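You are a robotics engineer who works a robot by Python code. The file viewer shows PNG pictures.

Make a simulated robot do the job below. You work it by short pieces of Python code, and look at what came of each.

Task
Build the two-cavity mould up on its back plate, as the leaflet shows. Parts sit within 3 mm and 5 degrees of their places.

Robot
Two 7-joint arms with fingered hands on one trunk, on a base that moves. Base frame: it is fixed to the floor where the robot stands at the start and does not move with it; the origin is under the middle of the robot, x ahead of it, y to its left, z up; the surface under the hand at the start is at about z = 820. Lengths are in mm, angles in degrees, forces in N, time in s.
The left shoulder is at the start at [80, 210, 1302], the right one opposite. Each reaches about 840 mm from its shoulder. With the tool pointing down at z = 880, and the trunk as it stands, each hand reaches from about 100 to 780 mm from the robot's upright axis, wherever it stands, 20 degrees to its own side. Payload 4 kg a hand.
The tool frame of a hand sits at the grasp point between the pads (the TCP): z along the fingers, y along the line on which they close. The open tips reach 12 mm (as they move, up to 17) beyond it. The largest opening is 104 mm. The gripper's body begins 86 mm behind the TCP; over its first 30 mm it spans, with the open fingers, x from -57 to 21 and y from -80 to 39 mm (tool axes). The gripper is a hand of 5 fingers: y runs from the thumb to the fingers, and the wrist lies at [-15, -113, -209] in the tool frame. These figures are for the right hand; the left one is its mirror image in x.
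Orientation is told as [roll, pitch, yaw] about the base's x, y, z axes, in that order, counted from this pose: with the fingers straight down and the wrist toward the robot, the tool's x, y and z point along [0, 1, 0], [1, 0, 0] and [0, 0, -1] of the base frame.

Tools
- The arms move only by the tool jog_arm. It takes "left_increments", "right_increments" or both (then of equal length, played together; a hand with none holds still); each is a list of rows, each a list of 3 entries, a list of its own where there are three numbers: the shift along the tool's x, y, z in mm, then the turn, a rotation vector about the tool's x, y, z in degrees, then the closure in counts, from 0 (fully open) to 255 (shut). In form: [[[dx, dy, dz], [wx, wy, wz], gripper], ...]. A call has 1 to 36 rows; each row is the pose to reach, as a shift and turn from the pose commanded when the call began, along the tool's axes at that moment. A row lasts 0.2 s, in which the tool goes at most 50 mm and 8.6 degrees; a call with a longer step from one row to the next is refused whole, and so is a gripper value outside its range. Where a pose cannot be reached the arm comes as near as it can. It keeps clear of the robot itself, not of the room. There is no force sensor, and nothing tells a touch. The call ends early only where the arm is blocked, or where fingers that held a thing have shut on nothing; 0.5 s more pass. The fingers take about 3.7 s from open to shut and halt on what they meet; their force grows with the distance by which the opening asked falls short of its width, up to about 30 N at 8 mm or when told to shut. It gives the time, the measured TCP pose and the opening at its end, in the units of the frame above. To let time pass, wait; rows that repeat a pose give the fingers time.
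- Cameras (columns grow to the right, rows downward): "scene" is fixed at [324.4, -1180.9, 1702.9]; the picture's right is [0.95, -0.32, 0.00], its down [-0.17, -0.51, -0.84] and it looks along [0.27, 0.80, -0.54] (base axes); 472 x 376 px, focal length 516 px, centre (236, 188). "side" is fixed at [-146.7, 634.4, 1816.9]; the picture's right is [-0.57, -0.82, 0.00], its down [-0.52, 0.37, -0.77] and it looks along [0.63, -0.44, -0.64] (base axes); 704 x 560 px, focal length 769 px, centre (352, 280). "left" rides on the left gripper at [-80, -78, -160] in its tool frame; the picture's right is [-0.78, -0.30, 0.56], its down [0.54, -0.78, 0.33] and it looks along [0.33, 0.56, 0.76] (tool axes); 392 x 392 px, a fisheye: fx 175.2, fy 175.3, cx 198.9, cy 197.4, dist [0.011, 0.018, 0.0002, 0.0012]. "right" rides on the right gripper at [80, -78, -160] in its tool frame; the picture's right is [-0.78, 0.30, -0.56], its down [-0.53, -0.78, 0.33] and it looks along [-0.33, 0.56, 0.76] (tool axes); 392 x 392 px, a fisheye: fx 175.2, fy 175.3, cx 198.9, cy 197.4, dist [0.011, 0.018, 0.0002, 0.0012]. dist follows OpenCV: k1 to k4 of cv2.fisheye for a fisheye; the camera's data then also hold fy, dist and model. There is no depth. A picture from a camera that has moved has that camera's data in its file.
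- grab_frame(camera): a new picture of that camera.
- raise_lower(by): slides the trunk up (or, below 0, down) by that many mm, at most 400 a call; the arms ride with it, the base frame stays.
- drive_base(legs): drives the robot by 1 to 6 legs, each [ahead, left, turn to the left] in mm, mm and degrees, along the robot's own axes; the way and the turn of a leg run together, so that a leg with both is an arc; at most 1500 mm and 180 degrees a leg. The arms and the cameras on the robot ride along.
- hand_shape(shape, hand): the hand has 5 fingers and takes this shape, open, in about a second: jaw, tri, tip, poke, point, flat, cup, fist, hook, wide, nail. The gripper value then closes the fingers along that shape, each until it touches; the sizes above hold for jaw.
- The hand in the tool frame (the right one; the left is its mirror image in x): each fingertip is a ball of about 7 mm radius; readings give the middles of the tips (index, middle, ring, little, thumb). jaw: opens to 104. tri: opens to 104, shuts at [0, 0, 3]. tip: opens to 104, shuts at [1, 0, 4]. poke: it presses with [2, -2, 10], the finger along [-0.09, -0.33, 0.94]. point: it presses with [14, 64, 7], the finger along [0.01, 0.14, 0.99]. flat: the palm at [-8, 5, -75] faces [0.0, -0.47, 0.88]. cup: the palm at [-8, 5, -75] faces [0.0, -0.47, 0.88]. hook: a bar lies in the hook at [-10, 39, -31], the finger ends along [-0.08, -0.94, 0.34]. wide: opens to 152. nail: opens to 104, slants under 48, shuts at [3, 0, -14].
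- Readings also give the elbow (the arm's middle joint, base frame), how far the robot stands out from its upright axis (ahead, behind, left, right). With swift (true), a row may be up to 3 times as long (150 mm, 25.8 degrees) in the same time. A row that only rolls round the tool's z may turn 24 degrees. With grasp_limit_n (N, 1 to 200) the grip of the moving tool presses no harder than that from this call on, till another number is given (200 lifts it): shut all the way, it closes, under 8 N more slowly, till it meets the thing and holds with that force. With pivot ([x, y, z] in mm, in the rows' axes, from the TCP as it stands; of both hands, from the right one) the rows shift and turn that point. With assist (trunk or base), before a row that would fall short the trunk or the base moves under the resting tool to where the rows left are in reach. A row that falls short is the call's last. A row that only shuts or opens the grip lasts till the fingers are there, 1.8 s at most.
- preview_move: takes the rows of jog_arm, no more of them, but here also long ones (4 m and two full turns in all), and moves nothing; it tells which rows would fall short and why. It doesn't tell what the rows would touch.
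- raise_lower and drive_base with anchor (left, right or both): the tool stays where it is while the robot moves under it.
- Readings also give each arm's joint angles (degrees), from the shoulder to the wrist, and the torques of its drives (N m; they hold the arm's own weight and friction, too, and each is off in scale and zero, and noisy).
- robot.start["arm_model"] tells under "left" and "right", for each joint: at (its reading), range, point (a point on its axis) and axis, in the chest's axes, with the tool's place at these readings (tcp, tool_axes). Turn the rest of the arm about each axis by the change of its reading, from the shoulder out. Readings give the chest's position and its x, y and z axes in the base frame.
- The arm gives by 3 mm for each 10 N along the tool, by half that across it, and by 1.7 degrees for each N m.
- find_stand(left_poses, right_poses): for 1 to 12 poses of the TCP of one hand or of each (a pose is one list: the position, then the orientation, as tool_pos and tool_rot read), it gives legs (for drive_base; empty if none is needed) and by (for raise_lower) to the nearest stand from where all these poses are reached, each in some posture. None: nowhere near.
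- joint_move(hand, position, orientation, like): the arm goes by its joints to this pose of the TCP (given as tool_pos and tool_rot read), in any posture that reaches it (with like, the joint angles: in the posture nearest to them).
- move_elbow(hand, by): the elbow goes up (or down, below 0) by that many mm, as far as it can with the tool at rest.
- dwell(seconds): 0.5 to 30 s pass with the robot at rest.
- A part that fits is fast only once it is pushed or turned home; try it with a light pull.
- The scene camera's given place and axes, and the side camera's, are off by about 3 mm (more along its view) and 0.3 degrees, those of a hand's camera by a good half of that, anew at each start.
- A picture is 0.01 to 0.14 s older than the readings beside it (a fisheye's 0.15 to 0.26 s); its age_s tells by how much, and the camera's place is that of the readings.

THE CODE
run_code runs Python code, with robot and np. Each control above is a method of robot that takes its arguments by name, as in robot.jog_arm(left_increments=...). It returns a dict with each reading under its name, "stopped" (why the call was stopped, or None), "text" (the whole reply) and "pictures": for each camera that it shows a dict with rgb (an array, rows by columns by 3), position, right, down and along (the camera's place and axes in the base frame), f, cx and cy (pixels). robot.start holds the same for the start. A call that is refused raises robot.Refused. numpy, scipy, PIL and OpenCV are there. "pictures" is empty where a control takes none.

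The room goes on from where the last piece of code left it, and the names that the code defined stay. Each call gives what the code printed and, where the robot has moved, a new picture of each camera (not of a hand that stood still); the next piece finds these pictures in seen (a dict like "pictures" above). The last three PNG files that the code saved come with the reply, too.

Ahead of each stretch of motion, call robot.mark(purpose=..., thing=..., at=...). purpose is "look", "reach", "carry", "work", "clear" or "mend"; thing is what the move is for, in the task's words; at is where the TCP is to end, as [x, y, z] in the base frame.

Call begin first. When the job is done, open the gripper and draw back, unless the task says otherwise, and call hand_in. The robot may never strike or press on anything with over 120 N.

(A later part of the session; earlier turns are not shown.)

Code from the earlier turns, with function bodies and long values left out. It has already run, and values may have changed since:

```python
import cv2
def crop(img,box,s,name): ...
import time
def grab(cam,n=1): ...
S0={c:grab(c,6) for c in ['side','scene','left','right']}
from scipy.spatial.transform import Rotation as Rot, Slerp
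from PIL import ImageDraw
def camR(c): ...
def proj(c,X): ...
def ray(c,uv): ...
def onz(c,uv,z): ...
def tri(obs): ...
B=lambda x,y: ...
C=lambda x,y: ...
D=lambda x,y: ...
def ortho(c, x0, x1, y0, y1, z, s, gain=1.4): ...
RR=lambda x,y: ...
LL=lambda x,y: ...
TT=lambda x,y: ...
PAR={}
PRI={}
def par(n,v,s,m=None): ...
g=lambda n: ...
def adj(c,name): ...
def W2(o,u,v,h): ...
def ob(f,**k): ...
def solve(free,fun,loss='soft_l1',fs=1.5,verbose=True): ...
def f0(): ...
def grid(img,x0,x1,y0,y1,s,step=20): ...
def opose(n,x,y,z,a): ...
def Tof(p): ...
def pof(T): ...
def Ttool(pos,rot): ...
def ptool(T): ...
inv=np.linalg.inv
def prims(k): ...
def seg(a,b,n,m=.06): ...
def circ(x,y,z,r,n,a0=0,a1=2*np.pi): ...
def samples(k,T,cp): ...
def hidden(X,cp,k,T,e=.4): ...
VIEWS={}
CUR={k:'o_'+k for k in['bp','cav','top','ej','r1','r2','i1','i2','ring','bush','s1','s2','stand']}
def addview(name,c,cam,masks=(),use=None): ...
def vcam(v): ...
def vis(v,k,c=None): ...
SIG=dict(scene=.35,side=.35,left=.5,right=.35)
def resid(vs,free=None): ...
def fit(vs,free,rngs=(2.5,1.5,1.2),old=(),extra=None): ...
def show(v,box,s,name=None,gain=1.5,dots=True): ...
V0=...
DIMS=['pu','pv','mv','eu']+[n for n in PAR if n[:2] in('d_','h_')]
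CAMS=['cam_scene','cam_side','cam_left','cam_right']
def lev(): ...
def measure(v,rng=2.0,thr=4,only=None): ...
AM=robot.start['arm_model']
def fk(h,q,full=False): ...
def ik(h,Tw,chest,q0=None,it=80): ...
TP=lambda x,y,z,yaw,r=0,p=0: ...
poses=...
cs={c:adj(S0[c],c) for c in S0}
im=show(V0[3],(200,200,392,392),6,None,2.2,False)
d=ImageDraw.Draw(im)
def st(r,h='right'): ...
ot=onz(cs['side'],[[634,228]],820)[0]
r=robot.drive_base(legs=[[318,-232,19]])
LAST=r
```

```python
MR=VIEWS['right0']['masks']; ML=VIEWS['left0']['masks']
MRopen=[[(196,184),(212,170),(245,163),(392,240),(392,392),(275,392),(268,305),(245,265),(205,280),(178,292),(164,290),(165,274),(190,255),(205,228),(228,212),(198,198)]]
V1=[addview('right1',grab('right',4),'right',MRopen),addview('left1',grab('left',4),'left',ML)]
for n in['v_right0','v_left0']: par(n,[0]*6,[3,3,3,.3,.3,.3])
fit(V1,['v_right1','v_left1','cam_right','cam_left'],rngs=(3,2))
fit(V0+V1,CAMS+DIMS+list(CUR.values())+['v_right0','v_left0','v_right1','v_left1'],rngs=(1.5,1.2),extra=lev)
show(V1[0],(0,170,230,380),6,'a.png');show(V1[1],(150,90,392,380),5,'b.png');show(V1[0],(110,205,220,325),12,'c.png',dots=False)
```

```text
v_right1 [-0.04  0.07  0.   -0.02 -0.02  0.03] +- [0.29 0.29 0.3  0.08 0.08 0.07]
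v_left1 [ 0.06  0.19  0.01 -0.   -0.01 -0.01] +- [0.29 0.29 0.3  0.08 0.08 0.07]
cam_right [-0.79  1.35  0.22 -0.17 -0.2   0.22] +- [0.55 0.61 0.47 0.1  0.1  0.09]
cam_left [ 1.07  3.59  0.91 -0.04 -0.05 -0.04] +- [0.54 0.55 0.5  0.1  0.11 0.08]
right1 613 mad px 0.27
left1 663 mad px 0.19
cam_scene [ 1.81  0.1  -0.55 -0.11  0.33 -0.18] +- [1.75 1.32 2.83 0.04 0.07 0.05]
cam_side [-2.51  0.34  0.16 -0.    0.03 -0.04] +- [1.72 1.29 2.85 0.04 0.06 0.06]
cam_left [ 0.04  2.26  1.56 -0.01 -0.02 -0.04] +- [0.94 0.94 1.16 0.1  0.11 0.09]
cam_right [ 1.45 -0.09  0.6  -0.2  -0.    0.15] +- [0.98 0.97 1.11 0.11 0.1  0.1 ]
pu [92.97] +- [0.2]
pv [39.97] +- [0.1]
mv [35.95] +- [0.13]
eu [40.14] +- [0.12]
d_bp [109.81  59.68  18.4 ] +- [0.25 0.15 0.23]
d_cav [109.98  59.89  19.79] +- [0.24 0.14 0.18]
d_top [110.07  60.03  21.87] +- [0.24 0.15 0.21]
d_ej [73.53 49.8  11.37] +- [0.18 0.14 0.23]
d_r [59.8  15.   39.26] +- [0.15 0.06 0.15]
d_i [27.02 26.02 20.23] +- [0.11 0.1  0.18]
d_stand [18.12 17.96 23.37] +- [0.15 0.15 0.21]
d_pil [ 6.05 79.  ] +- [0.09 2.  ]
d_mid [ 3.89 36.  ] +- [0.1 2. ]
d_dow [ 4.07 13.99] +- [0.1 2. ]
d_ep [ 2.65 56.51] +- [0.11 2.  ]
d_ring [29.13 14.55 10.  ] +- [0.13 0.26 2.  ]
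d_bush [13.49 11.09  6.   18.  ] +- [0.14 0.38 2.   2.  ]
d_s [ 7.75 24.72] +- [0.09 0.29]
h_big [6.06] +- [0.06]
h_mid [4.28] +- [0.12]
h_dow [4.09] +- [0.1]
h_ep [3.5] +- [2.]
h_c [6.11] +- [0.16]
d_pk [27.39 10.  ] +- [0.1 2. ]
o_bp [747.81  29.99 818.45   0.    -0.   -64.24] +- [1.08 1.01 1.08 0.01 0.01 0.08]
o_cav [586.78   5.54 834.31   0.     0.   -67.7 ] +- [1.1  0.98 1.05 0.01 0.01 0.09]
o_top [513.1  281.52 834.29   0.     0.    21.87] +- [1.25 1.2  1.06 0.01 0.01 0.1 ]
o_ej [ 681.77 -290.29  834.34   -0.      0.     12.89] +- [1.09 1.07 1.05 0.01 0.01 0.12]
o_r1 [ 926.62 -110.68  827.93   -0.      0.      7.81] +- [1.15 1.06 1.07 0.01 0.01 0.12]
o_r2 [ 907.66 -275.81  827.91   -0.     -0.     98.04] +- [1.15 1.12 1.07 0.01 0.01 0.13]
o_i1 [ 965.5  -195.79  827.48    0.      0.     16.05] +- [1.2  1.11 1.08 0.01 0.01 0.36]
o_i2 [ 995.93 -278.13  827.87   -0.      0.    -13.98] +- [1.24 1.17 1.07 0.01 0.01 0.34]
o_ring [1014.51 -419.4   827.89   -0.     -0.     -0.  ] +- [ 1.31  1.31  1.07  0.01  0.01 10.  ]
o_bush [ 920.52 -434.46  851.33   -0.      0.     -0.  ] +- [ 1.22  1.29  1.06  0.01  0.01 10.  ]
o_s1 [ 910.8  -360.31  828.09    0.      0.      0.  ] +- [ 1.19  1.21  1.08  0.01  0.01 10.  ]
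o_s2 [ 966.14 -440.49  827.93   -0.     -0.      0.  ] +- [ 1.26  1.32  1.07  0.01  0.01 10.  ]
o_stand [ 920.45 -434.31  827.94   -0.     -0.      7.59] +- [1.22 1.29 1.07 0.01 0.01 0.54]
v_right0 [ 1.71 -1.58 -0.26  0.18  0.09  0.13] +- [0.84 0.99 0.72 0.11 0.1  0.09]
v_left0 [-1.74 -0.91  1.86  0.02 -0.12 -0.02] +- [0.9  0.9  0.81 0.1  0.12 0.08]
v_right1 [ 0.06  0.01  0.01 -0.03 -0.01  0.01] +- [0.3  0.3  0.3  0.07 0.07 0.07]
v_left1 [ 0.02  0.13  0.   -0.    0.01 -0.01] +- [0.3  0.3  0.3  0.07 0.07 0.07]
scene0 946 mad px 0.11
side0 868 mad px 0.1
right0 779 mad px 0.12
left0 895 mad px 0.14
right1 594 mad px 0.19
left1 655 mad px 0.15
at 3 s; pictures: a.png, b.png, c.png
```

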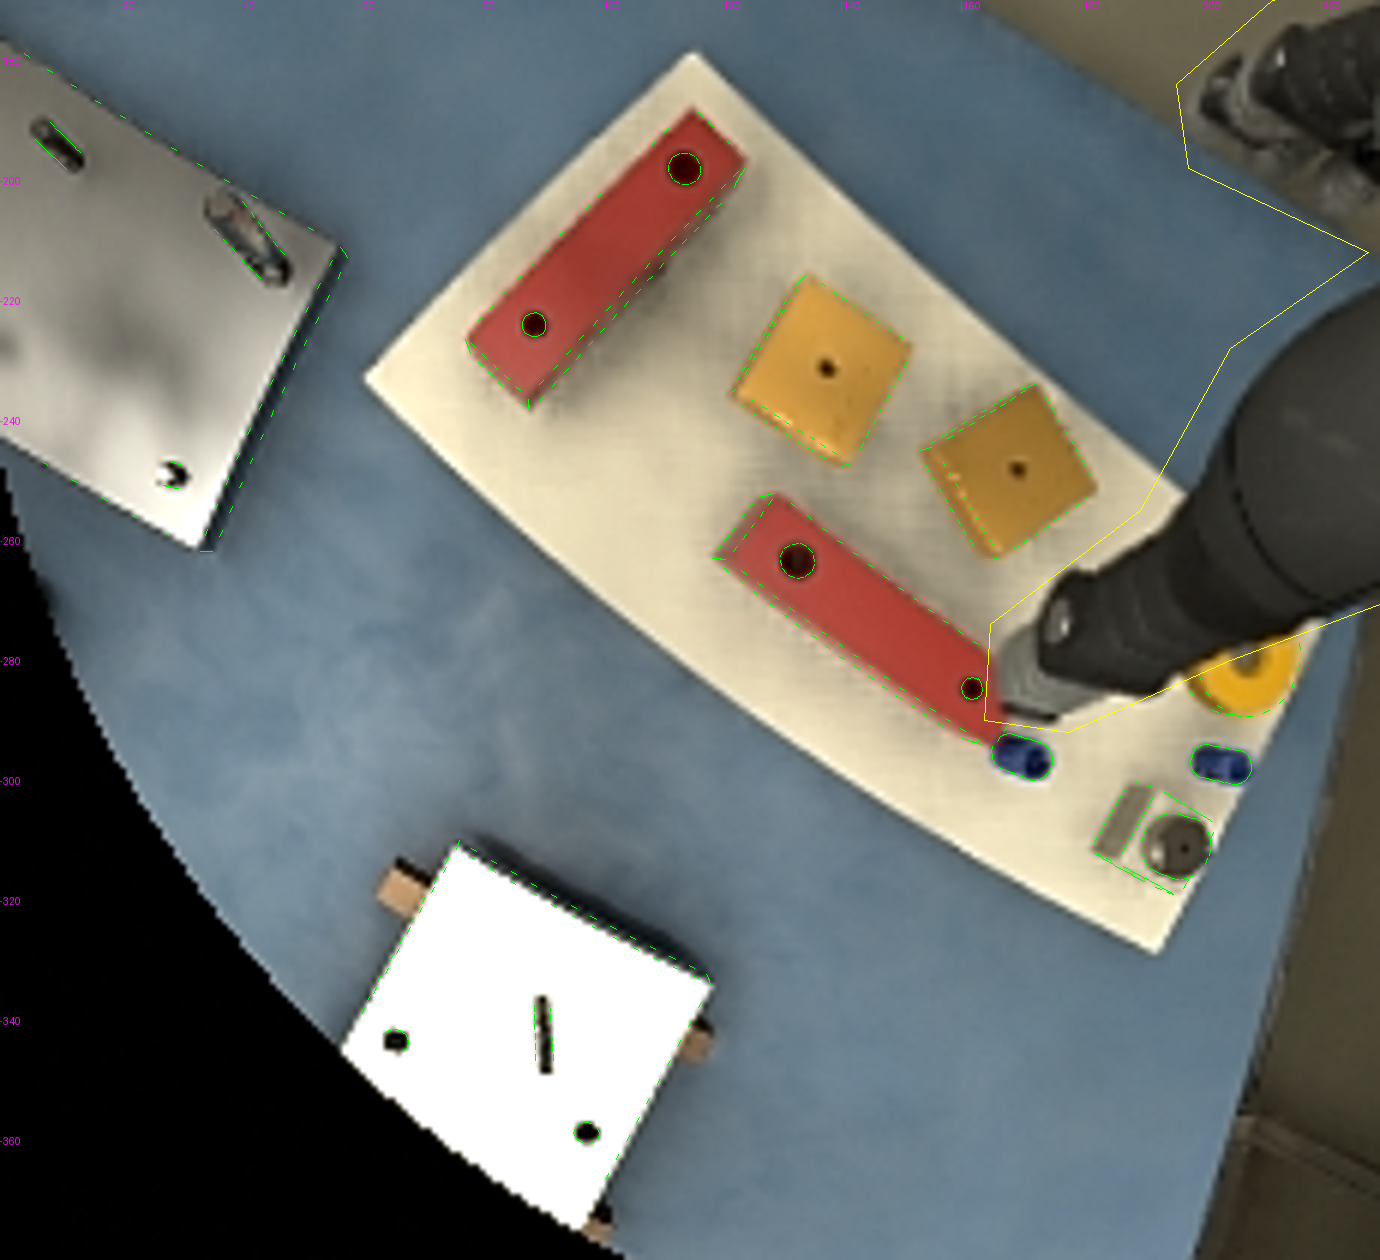

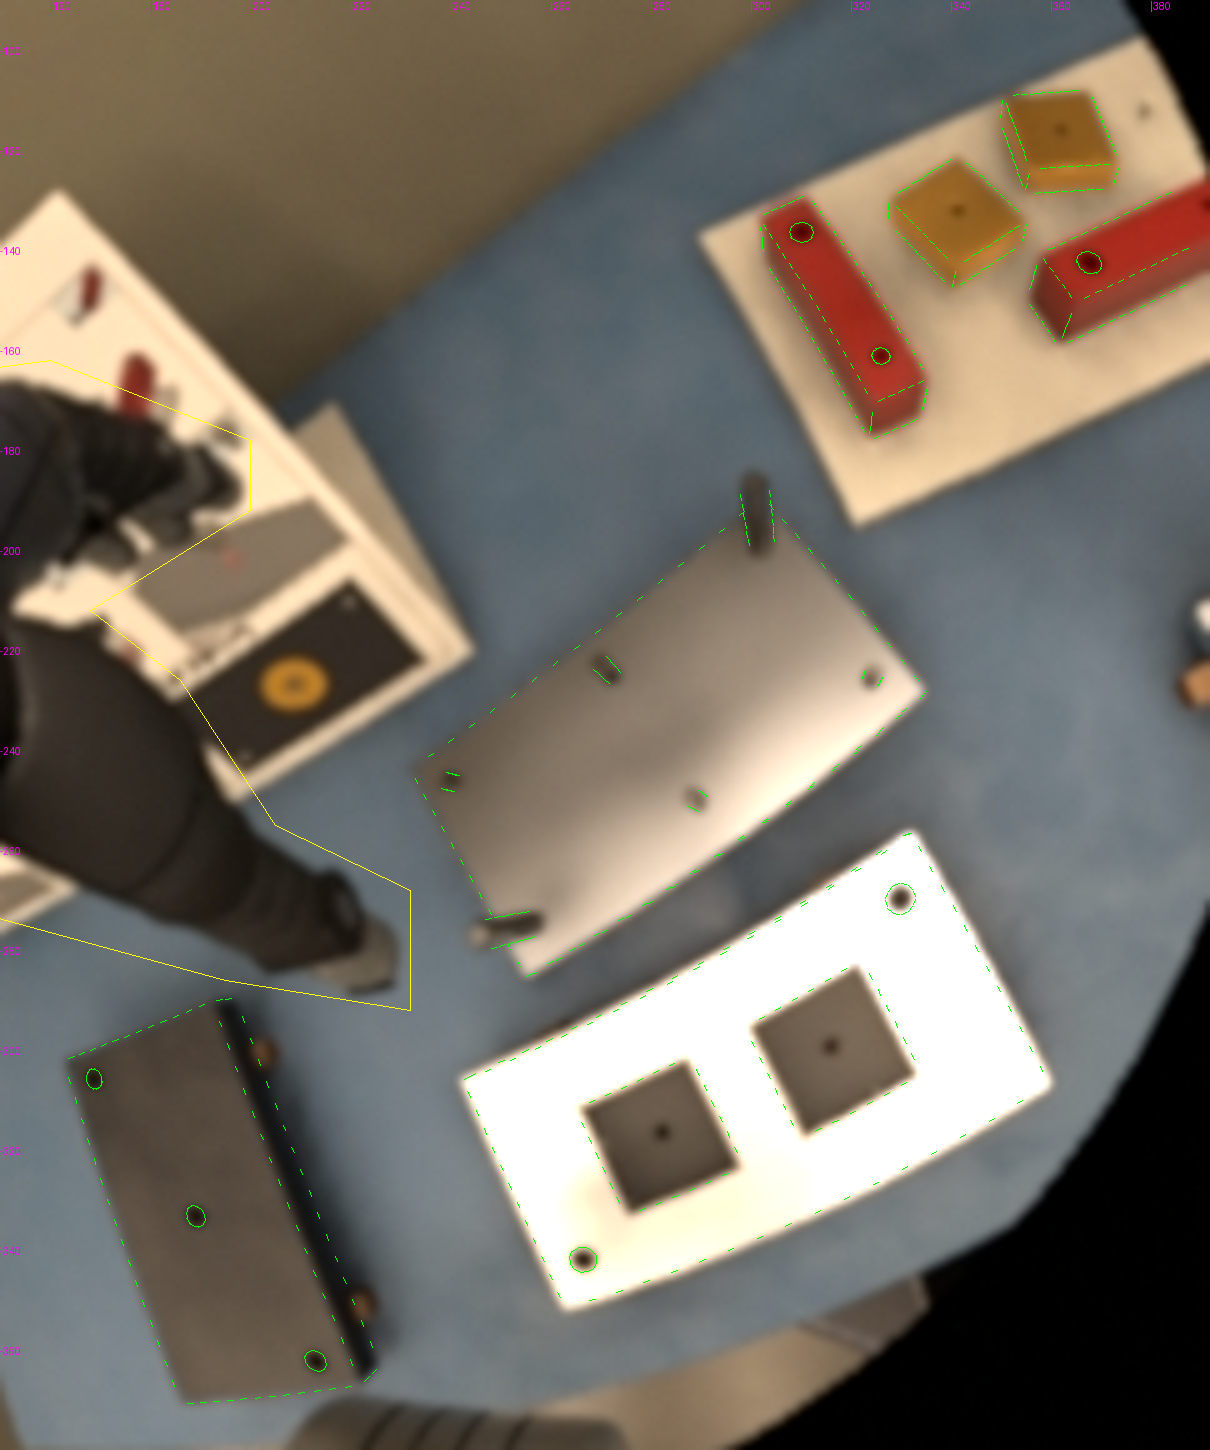

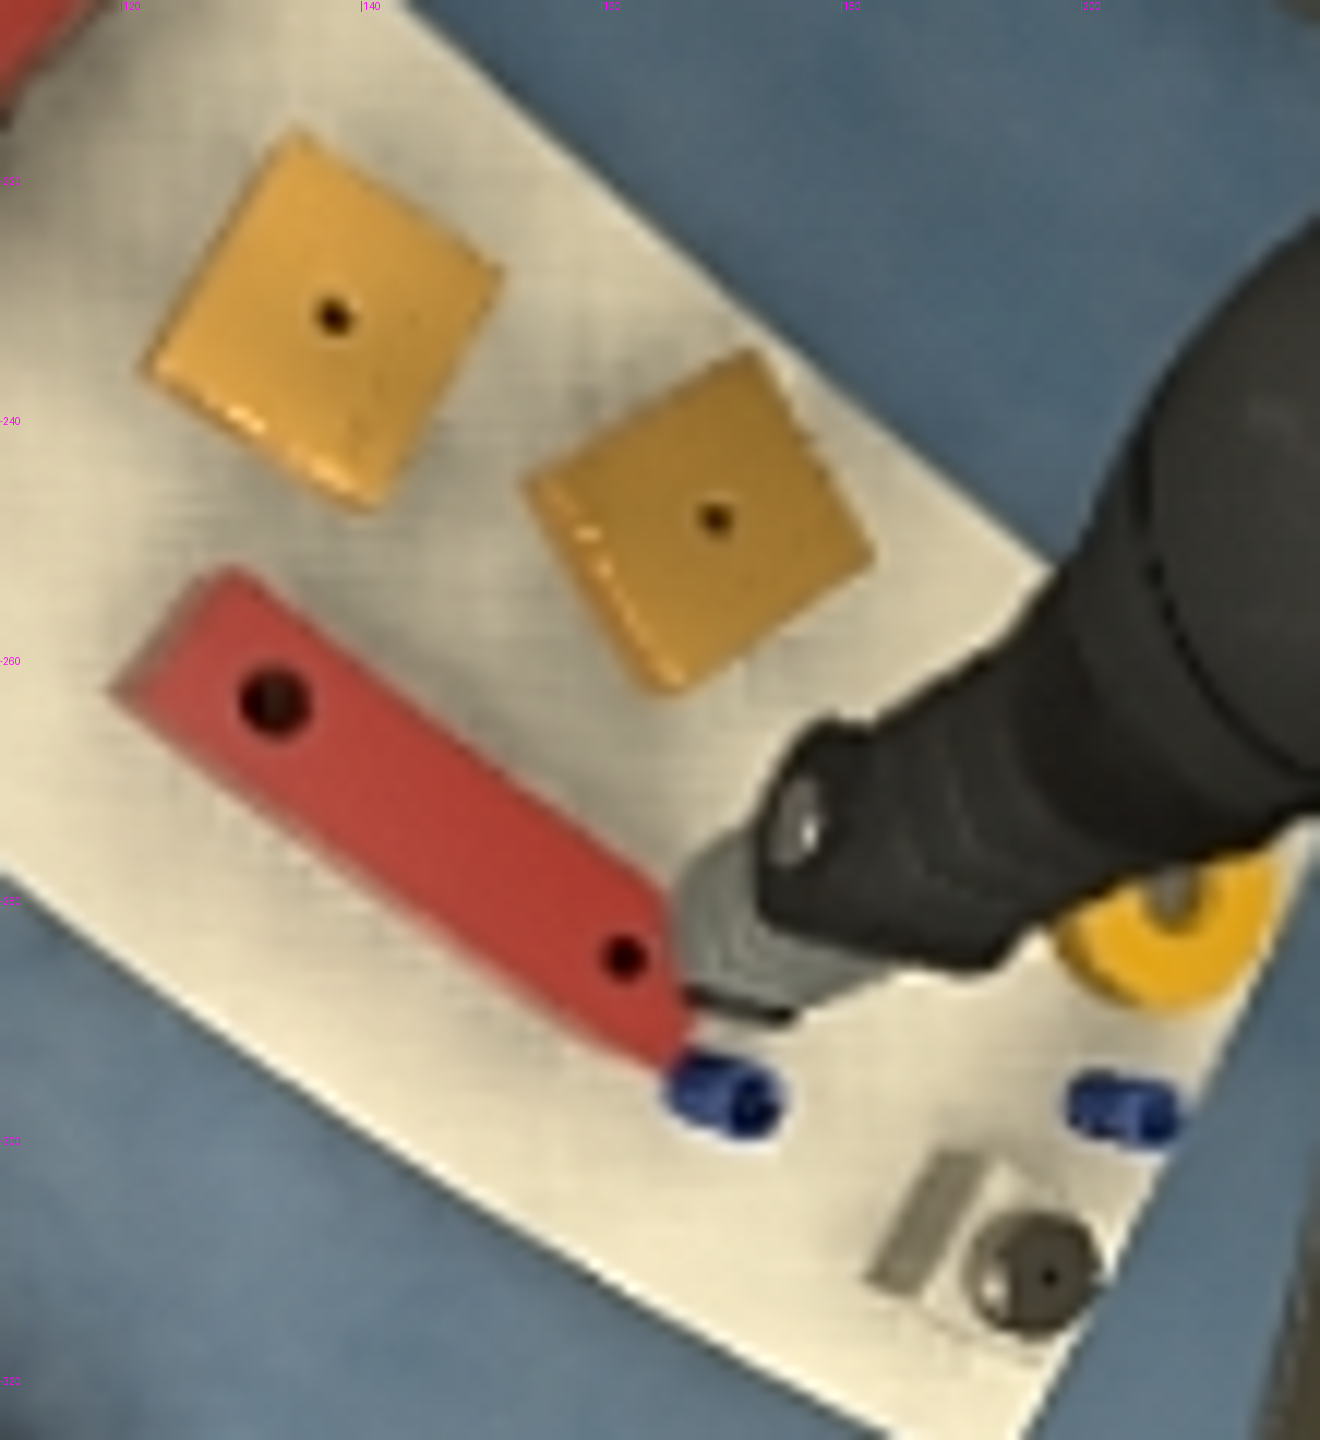

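```python
_prims0=prims
par('d_i1',[26.5,26.5,20],2);par('d_i2',[26.5,26.5,20],2);par('d_pk',[27.3,27.3],2)
def prims(k):
    if k in('i1','i2'): d=PAR['d_'+k]; return [('box',d),('hole',(0,0,d[2],g('h_ep')))]
    o=_prims0(k)
    if k=='cav': o=[(t,(*d[:3],*PAR['d_pk'])) if t=='rect' else (t,d) for t,d in o]
    return o
def samples(k,T,cp):
    cl=(inv(T)@np.r_[cp,1])[:3]; out=[]; big=k in('bp','cav','top','ej','r1','r2')
    for ty,d in prims(k):
        if ty=='box':
            a,b,h=d; cr=[(a,b),(-a,b),(-a,-b),(a,-b)]
            for i in range(4):
                p,q=cr[i],cr[(i+1)%4]; n=(16 if i%2==0 else (5 if k[0]=='r' else 12)) if big else 8
                m=.06 if n>8 else .15
                out+=[seg((*p,h),(*q,h),n,m),seg((*p,0),(*q,0),n,m),seg((*p,0),(*p,h),4 if k[0]=='r' else 2,.3)]
        if ty=='rect':
            x,y,z,a,b=d; cr=[(x+a,y+b,z),(x-a,y+b,z),(x-a,y-b,z),(x+a,y-b,z)]
            for i in range(4): out.append(seg(cr[i],cr[(i+1)%4],6,.15))
        if ty=='hole': out.append(circ(*d,12))
        if ty in('pin','cyl'):
            x,y,z,r,h=d; an=np.arctan2(cl[1]-y,cl[0]-x); be=np.arccos(min(1,r/np.hypot(cl[1]-y,cl[0]-x)))
            for s in(1,-1):
                px,py=x+r*np.cos(an+s*be),y+r*np.sin(an+s*be); out.append(seg((px,py,z),(px,py,z+h),6 if ty=='pin' else 4,.15))
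            if ty=='cyl':
                out+=[circ(x,y,z+h,r,10,an+be,an+2*np.pi-be),circ(x,y,z,r,10,an-be,an+be)]
                if k=='ring': out.append(circ(x,y,z+h,r,10,an-be,an+be))
    X=np.vstack([o[0] for o in out]); Tn=np.vstack([o[1] for o in out])
    return X@T[:3,:3].T+T[:3,3],Tn@T[:3,:3].T
for c in['left','right']: par('in_'+c,[0,.4,.4,0],[.5,.7,.7,.3])
for c in['scene','side']: par('in_'+c,[0,0,0,0],[.3,.01,.01,.01])
def vcam(v):
    c=adj(v['c'],v['cam']); q=PAR['in_'+v['cam']]
    if 'v_'+v['name'] in PAR:
        PAR['cam_tmp']=PAR['v_'+v['name']]; c=adj(c,'tmp')
    c['f']=c['f']*(1+q[0]/100); c['cx']=c['cx']+q[1]; c['cy']=c['cy']+q[2]
    if 'fy' in c: c['fy']=c['fy']*(1+q[0]/100); c['dist']=c['dist']+[q[3]/100,0,0,0]
    return c
def resid(vs,free=None):
    out=[]
    for v in vs:
        ck=PAR['cam_'+v['cam']].tobytes()+PAR['in_'+v['cam']].tobytes()+PAR.get('v_'+v['name'],np.zeros(1)).tobytes(); c=None
        for k,(idx,m,n,w) in v['meas'].items():
            key=(ck,PAR[v['objs'][k]].tobytes(),np.concatenate([np.array(d,float) for _,d in prims(k)]).tobytes(),m.tobytes(),w.tobytes())
            ch=v.setdefault('cache',{}).setdefault(k,{})
            if key not in ch:
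                if len(ch)>200: ch.clear()
                c=c or vcam(v)
                X,_=samples(k,Tof(PAR[v['objs'][k]]),c['position']); ch[key]=((proj(c,X[idx])-m)*n).sum(1)*w/SIG[v['cam']]
            out.append(ch[key])
    return np.concatenate(out)
_measure0=measure
def measure(v,rng=2.0,thr=4,only=None):
    _measure0(v,rng,thr,only)
    sat=cv2.dilate((v['c']['rgb'].max(2)>245).astype(np.uint8),np.ones((5,5),np.uint8))
    for k,(idx,m,n,w) in list(v['meas'].items()):
        v['meas'][k]=(idx,m,n,w*np.where(sat[m[:,1].astype(int),m[:,0].astype(int)]>0,.4,1))
DIMS=[d for d in DIMS if d!='d_i']+['d_i1','d_i2']; INS=['in_left','in_right','in_scene','in_side']
t=time.time()
fit(V0+V1,CAMS+INS+DIMS+list(CUR.values())+['v_right0','v_left0','v_right1','v_left1'],rngs=(1.5,1.2,1.2),extra=lev); print(time.time()-t)
```

```text
cam_scene [ 1.07 -0.39  1.03 -0.09  0.29 -0.14] +- [1.78 1.43 3.63 0.05 0.07 0.06]
cam_side [-0.98  1.13  2.46 -0.03  0.11 -0.05] +- [1.75 1.31 3.61 0.04 0.06 0.06]
cam_left [-0.58  1.82  1.86  0.01 -0.14 -0.  ] +- [0.99 0.98 1.39 0.14 0.14 0.09]
cam_right [ 1.76  0.29 -0.29 -0.06 -0.15  0.18] +- [1.02 1.01 1.32 0.13 0.14 0.1 ]
in_left [-0.08  0.13 -0.06  0.3 ] +- [0.22 0.42 0.44 0.1 ]
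in_right [ 0.42  0.57  0.88 -0.18] +- [0.22 0.45 0.37 0.09]
in_scene [-0.17 -0.    0.    0.  ] +- [0.21 0.01 0.01 0.01]
in_side [-0.18  0.   -0.    0.  ] +- [0.2  0.01 0.01 0.01]
pu [93.03] +- [0.22]
pv [39.99] +- [0.11]
mv [36.] +- [0.13]
eu [40.06] +- [0.12]
d_bp [109.86  59.75  18.38] +- [0.27 0.16 0.23]
d_cav [109.98  59.91  19.86] +- [0.26 0.15 0.18]
d_top [110.12  59.99  21.95] +- [0.26 0.16 0.22]
d_ej [73.79 49.94 11.67] +- [0.2  0.15 0.24]
d_r [59.81 14.99 39.32] +- [0.16 0.06 0.15]
d_stand [18.05 17.94 23.41] +- [0.15 0.15 0.21]
d_pil [ 6.05 79.  ] +- [0.09 2.  ]
d_mid [ 3.9 36. ] +- [0.1 2. ]
d_dow [ 4.05 14.  ] +- [0.11 2.  ]
d_ep [ 2.66 56.5 ] +- [0.11 2.  ]
d_ring [29.18 14.62 10.  ] +- [0.13 0.27 2.  ]
d_bush [13.5  11.08  6.   18.  ] +- [0.14 0.38 2.   2.  ]
d_s [ 7.78 24.58] +- [0.09 0.3 ]
h_big [6.05] +- [0.06]
h_mid [4.27] +- [0.12]
h_dow [4.09] +- [0.1]
h_ep [3.1] +- [0.12]
h_c [6.12] +- [0.16]
d_pk [26.57 28.1 ] +- [0.12 0.11]
d_i1 [27.21 25.95 19.82] +- [0.15 0.13 0.21]
d_i2 [27.05 26.15 19.97] +- [0.15 0.12 0.21]
o_bp [748.28  30.27 817.95   0.    -0.   -64.2 ] +- [1.12 1.05 1.11 0.01 0.01 0.08]
o_cav [587.21   5.78 833.59  -0.     0.   -67.65] +- [1.14 1.01 1.07 0.01 0.01 0.09]
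o_top [513.39 281.67 833.57  -0.     0.    21.89] +- [1.31 1.25 1.08 0.01 0.01 0.1 ]
o_ej [ 682.27 -289.9   833.6    -0.      0.     12.95] +- [1.12 1.1  1.07 0.01 0.01 0.13]
o_r1 [ 927.39 -110.38  827.4    -0.      0.      7.83] +- [1.21 1.1  1.1  0.01 0.01 0.12]
o_r2 [ 908.53 -275.51  827.38   -0.     -0.     98.08] +- [1.2  1.16 1.1  0.01 0.01 0.13]
o_i1 [ 966.17 -195.47  827.33    0.      0.     15.82] +- [1.27 1.15 1.1  0.01 0.01 0.35]
o_i2 [ 996.87 -277.79  827.34   -0.      0.    -14.  ] +- [1.32 1.22 1.1  0.01 0.01 0.34]
o_ring [1015.63 -419.06  827.36   -0.     -0.     -0.  ] +- [ 1.38  1.37  1.1   0.01  0.01 10.  ]
o_bush [ 921.46 -434.13  850.83   -0.      0.      0.  ] +- [ 1.27  1.35  1.08  0.01  0.01 10.  ]
o_s1 [ 911.66 -359.96  827.84    0.      0.      0.  ] +- [ 1.24  1.25  1.11  0.01  0.01 10.  ]
o_s2 [ 967.21 -440.14  827.42   -0.     -0.      0.  ] +- [ 1.33  1.38  1.1   0.01  0.01 10.  ]
o_stand [ 921.37 -434.    827.4    -0.     -0.      7.56] +- [1.28 1.34 1.1  0.01 0.01 0.54]
v_right0 [ 0.47 -1.12 -0.42  0.16 -0.02  0.13] +- [0.9  1.06 0.74 0.12 0.11 0.1 ]
v_left0 [-1.91  0.25  2.41 -0.08 -0.15  0.01] +- [0.95 1.03 0.84 0.12 0.13 0.09]
v_right1 [ 0.09  0.03  0.   -0.02 -0.01  0.02] +- [0.3  0.3  0.3  0.08 0.08 0.07]
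v_left1 [-0.01  0.09  0.    0.01 -0.   -0.  ] +- [0.3  0.3  0.3  0.08 0.08 0.07]
scene0 969 mad px 0.1
side0 892 mad px 0.1
right0 804 mad px 0.11
left0 900 mad px 0.11
right1 621 mad px 0.17
left1 679 mad px 0.1
20.7256498336792
at 3 s; pictures: none, as the robot has not moved
```

```python
from scipy.ndimage import gaussian_filter1d
def cur(h): return Ttool(LAST[h+'_tool_pos'],LAST[h+'_tool_rot'])
GR=dict(left=0,right=0)
def path(h,wps,grip=None,v=40,w=7.5,n=None,blend=20,gspan=(0,1),ease=2.0):
    T0=cur(h); Ps=[ptool(T0)]+[ptool(T) for T in wps]; Ps=np.array(Ps); Ps[:,3:]=np.degrees(np.unwrap(np.radians(Ps[:,3:]),axis=0))
    d=np.diff(Ps,axis=0); L=np.maximum(np.linalg.norm(d[:,:3],axis=1),np.linalg.norm(d[:,3:],axis=1)*v/w)+1e-6; S=np.r_[0,np.cumsum(L)]
    s=np.linspace(0,S[-1],801); Q=np.stack([np.interp(s,S,Ps[:,i]) for i in range(6)],1)
    if len(wps)>1 and blend:
        E=np.vstack([2*Q[0]-Q[:0:-1],Q,2*Q[-1]-Q[-2::-1]]); Q=gaussian_filter1d(E,blend/2/(s[1]),axis=0)[800:1601]
    N=n or max(2,int(np.ceil(S[-1]/v+ease)))
    tt=np.linspace(0,N,400); sp=np.minimum(1,np.minimum(tt,N-tt)/ease); u=np.cumsum(sp); u=(u-u[0])/(u[-1]-u[0])
    g0=GR[h]; g1=g0 if grip is None else grip; rows=[]
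    for i in range(1,N+1):
        f=np.interp(i,tt,u); p=np.array([np.interp(f*S[-1],s,Q[:,j]) for j in range(6)]); Dm=inv(T0)@Ttool(p[:3],p[3:])
        gf=np.clip((i/N-gspan[0])/(gspan[1]-gspan[0]),0,1)
        rows.append([Dm[:3,3].round(3).tolist(),np.degrees(Rot.from_matrix(Dm[:3,:3]).as_rotvec()).round(3).tolist(),int(round(g0+(g1-g0)*gf))])
    return rows
def jog(quiet=False,**k):
    global LAST
    r=robot.jog_arm(**{(a+'_increments' if a in GR else a):b for a,b in k.items()}); LAST=r
    for h in GR:
        if h in k:
            GR[h]=k[h][-1][2]
            if not quiet: st(r,h)
    ex=[l for l in r['text'].split('\n') if l.split(':')[0] not in robot.start]
    if ex: print('!!',ex)
    return r
def shape(s,h='right'):
    global LAST
    LAST=robot.hand_shape(shape=s,hand=h); GR[h]=0; st(LAST,h)
def prev(**k): print(robot.preview_move(**{a+'_increments':b for a,b in k.items()})['text'])
ej=PAR['o_ej']
rr=path('right',[TP(720,-285,965,85),TP(ej[0],ej[1],915,103)],n=18)
rl=path('left',[TP(560,265,975,-30),TP(513,282,900,-68)],n=18)
prev(right=rr,left=rl)
ch=Tof([*LAST['chest position'],0,0,19.3])
for h,p in[('right',(682,-290,915,103)),('right',(682,-290,845,103)),('left',(513,282,900,-68)),('left',(513,282,848,-68))]: print(ik(h,TP(*p),ch))
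```

```text
every row is in reach
left fingertips at the last pose, as now bent (base frame): [[527.0, 226.0, 897.0], [543.0, 232.0, 896.0], [559.0, 237.0, 900.0], [572.0, 245.0, 919.0], [488.0, 337.0, 898.0]]
right fingertips at the last pose, as now bent (base frame): [[660.0, -234.0, 914.0], [677.0, -230.0, 913.0], [693.0, -226.0, 917.0], [708.0, -224.0, 936.0], [692.0, -347.0, 915.0]]
(array([   9.04,   -6.16,   21.9 ,  115.11,   41.73, -115.  ,  -96.74]), np.float64(25.29035320694384), array([ 450.62, -346.64, 1005.65]))
(array([  12.71,  -10.35,   16.82,  104.38,   38.48, -107.21, -105.76]), np.float64(0.0026040150620057017), array([ 428.85, -347.44, 1010.19]))
(array([ 101.32,   44.19,  -83.52,   86.13,   79.91, -101.03, -101.76]), np.float64(0.04009142224482561), array([ 241.33,  217.73, 1082.79]))
(array([  82.57,   20.51,  -42.88,   78.92,   45.42, -115.  , -119.44]), np.float64(1.9802758321580856), array([ 331.37,  137.34, 1015.52]))
at 3 s; pictures: scene, side
```

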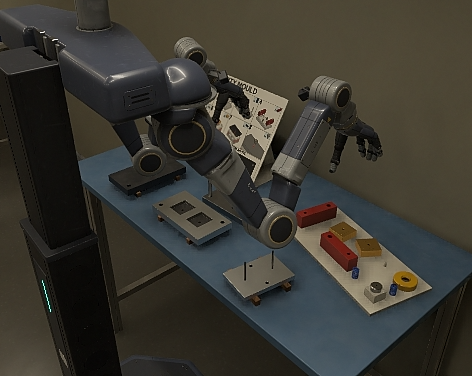

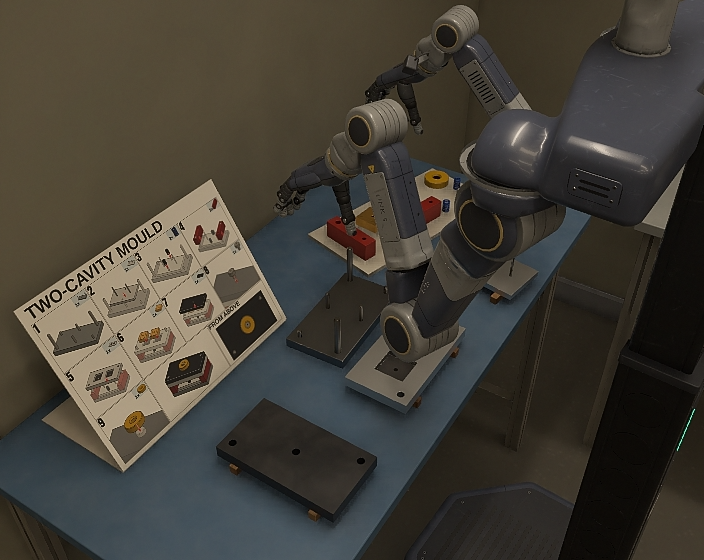

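```python
robot.mark(purpose='reach',thing='ejector plate',at=[682,-290,915])
shape('wide')
rr=path('right',[TP(720,-285,965,85),TP(ej[0],ej[1],915,103)],n=18,grip=54)
rl=path('left',[TP(560,265,975,-30),TP(513,282,900,-68)],n=18)
r=jog(right=rr,left=rl)
```

```text
t 3.8 stopped None right [940.1, -224.3, 1082.0] [0.2, 0.1, 19.3] w 150.0 q [23.3, 38.6, -20.0, 103.0, 14.5, -101.5, 4.6] tq [-0.15, 10.87, 1.23, 4.24, -0.13, 0.96, -0.04] chest [357.7, -174.1, 1302.4] elb [670.4, -364.5, 1052.6]
  tips [[6.1, 81.8, -13.0], [-10.7, 82.0, -12.4], [-28.6, 81.2, -15.1], [-44.3, 72.1, -32.2], [-1.4, -83.2, -13.6]]
t 8.4 stopped None left [534.0, 273.7, 932.2] [0.2, 0.0, -51.2] w 103.7 q [90.8, 23.8, -50.8, 95.4, 59.1, -115.4, -90.5] tq [0.21, 6.81, 1.23, 5.09, 0.62, -0.11, 0.02] chest [356.5, -172.0, 1302.0] elb [307.4, 147.3, 1023.3]
  tips [[-6.0, 57.8, 3.2], [12.1, 58.1, 4.3], [28.2, 60.0, 0.4], [42.7, 57.0, -18.8], [-0.2, -59.7, 1.8]]
t 8.4 stopped None right [723.8, -285.1, 965.7] [0.1, 0.2, 84.7] w 127.4 q [106.7, 5.7, -77.0, 120.0, 48.2, -115.5, -71.3] tq [-0.32, 0.86, 0.67, 4.52, 0.73, 0.31, -0.02] chest [356.5, -172.0, 1302.0] elb [482.5, -373.5, 1002.0]
  tips [[6.1, 70.4, -4.4], [-10.9, 70.8, -2.9], [-26.5, 70.6, -6.4], [-42.7, 68.0, -27.3], [0.0, -70.9, -4.4]]
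!! ['right hand out of reach, approached as far as the arm can: row 14 (row 14: joint 1, 6 at its end (1 is at the shoulder); short by 11.0 mm and 3.0 degrees)', "left joints allow a turn about the tool's z of: [140.0, -170.0]", "right joints allow a turn about the tool's z of: [0.0, -190.0]"]
at 8 s; pictures: scene, right, left, side
```

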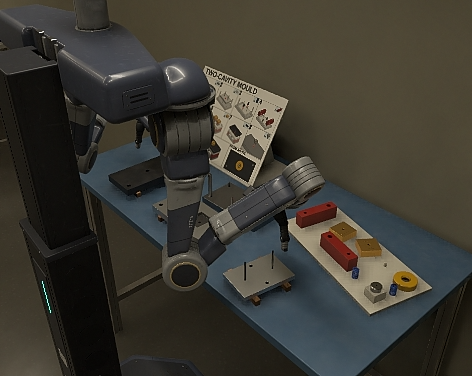

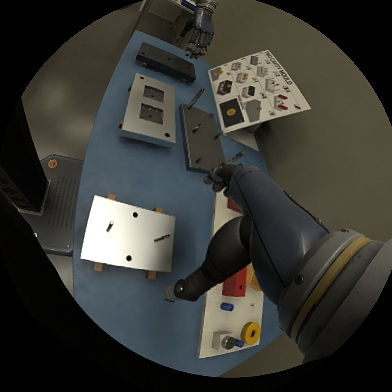

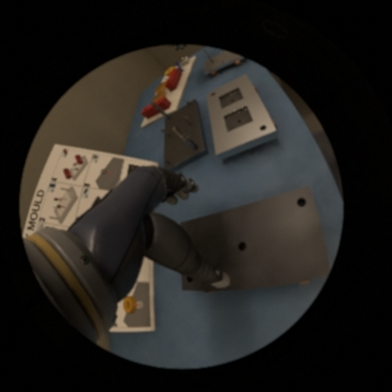

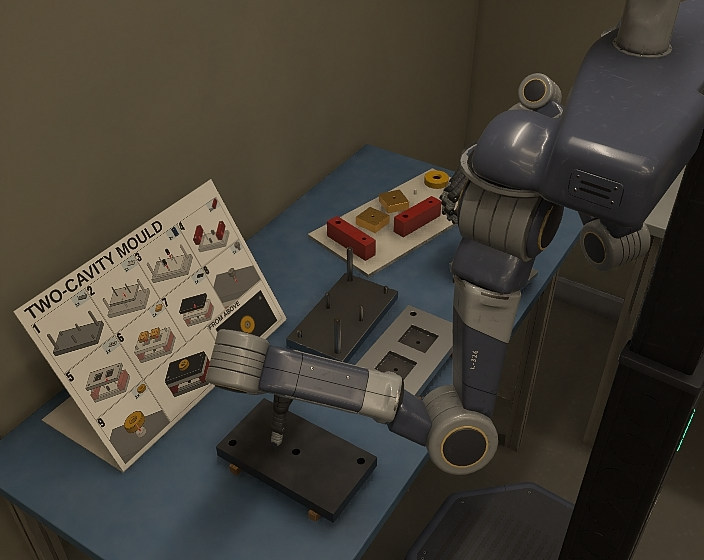

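```python
for n in['v_right0','v_left0','v_right1','v_left1']: PRI[n]=(np.zeros(6),np.array([1,1,1,.12,.12,.12]))
def addview(name,c,cam,masks=(),use=None):
    v=dict(name=name,c=c,cam=cam,objs=dict(CUR),masks=list(masks),use=use,meas={}); VIEWS[name]=v
    if cam in('left','right'):
        par('v_'+name,[0]*6,[1,1,1,.12,.12,.12]); v['Tread']=Ttool(LAST[cam+'_tool_pos'],LAST[cam+'_tool_rot']); v['q']=LAST[cam+'_joint angles']
    return v
def Tcam(c):
    T=np.eye(4); T[:3,:3]=camR(c).T; T[:3,3]=c['position']; return T
a=grab('right',3); b=grab('left',3)
for c,h,rd in[(a,'right',LAST),(S0['right'],'right',robot.start),(b,'left',LAST),(S0['left'],'left',robot.start)]:
    M=inv(Ttool(rd[h+'_tool_pos'],rd[h+'_tool_rot']))@Tcam(c); print(h,pof(M))
V2=[addview('right2',a,'right',[[(200,180),(212,166),(245,160),(392,240),(392,392),(275,392),(268,305),(245,268),(212,288),(195,304),(162,304),(161,285),(190,268),(205,235),(228,212),(204,194)]]),addview('left2',b,'left',ML)]
fit(V2,['v_right2','v_left2'],rngs=(3,2,1.2))
show(V2[0],(0,0,392,392),4,'a.png');show(V2[1],(0,0,392,392),3,'b.png')
rr=path('right',[TP(700,-288,915,92),TP(ej[0],ej[1],875,103)],n=8,grip=54); prev(right=rr)
```

```text
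right [  80.62  -77.51 -160.49   23.68   33.82  159.21]
right [  81.3   -77.35 -158.63   23.72   33.83  159.24]
left [ -79.13  -78.19 -160.98   23.59  -33.61 -159.02]
left [ -80.    -78.3  -161.3    23.48  -33.81 -159.  ]
v_right2 [-0.11  1.35  3.61 -0.08  0.04  0.06] +- [0.31 0.16 0.09 0.02 0.05 0.01]
v_left2 [ 0.57  0.27  0.8  -0.11  0.11  0.45] +- [0.3  0.23 0.29 0.03 0.05 0.04]
right2 752 mad px 0.11
left2 763 mad px 0.13
right hand would fall short: row 1, 2, 3, 4, 5, 6, 7, 8 (row 1: joint 1, 6 at its end (1 is at the shoulder); short by 4.0 mm and 0.0 degrees; another posture of the arm reaches the last pose; with assist the robot looks for a place from which the rows are in reach)
right fingertips at the last pose, as now bent (base frame): [[660.0, -223.0, 878.0], [676.0, -218.0, 877.0], [692.0, -214.0, 881.0], [708.0, -214.0, 901.0], [698.0, -359.0, 880.0]]
at 8 s; pictures: scene, side, a.png, b.png
```

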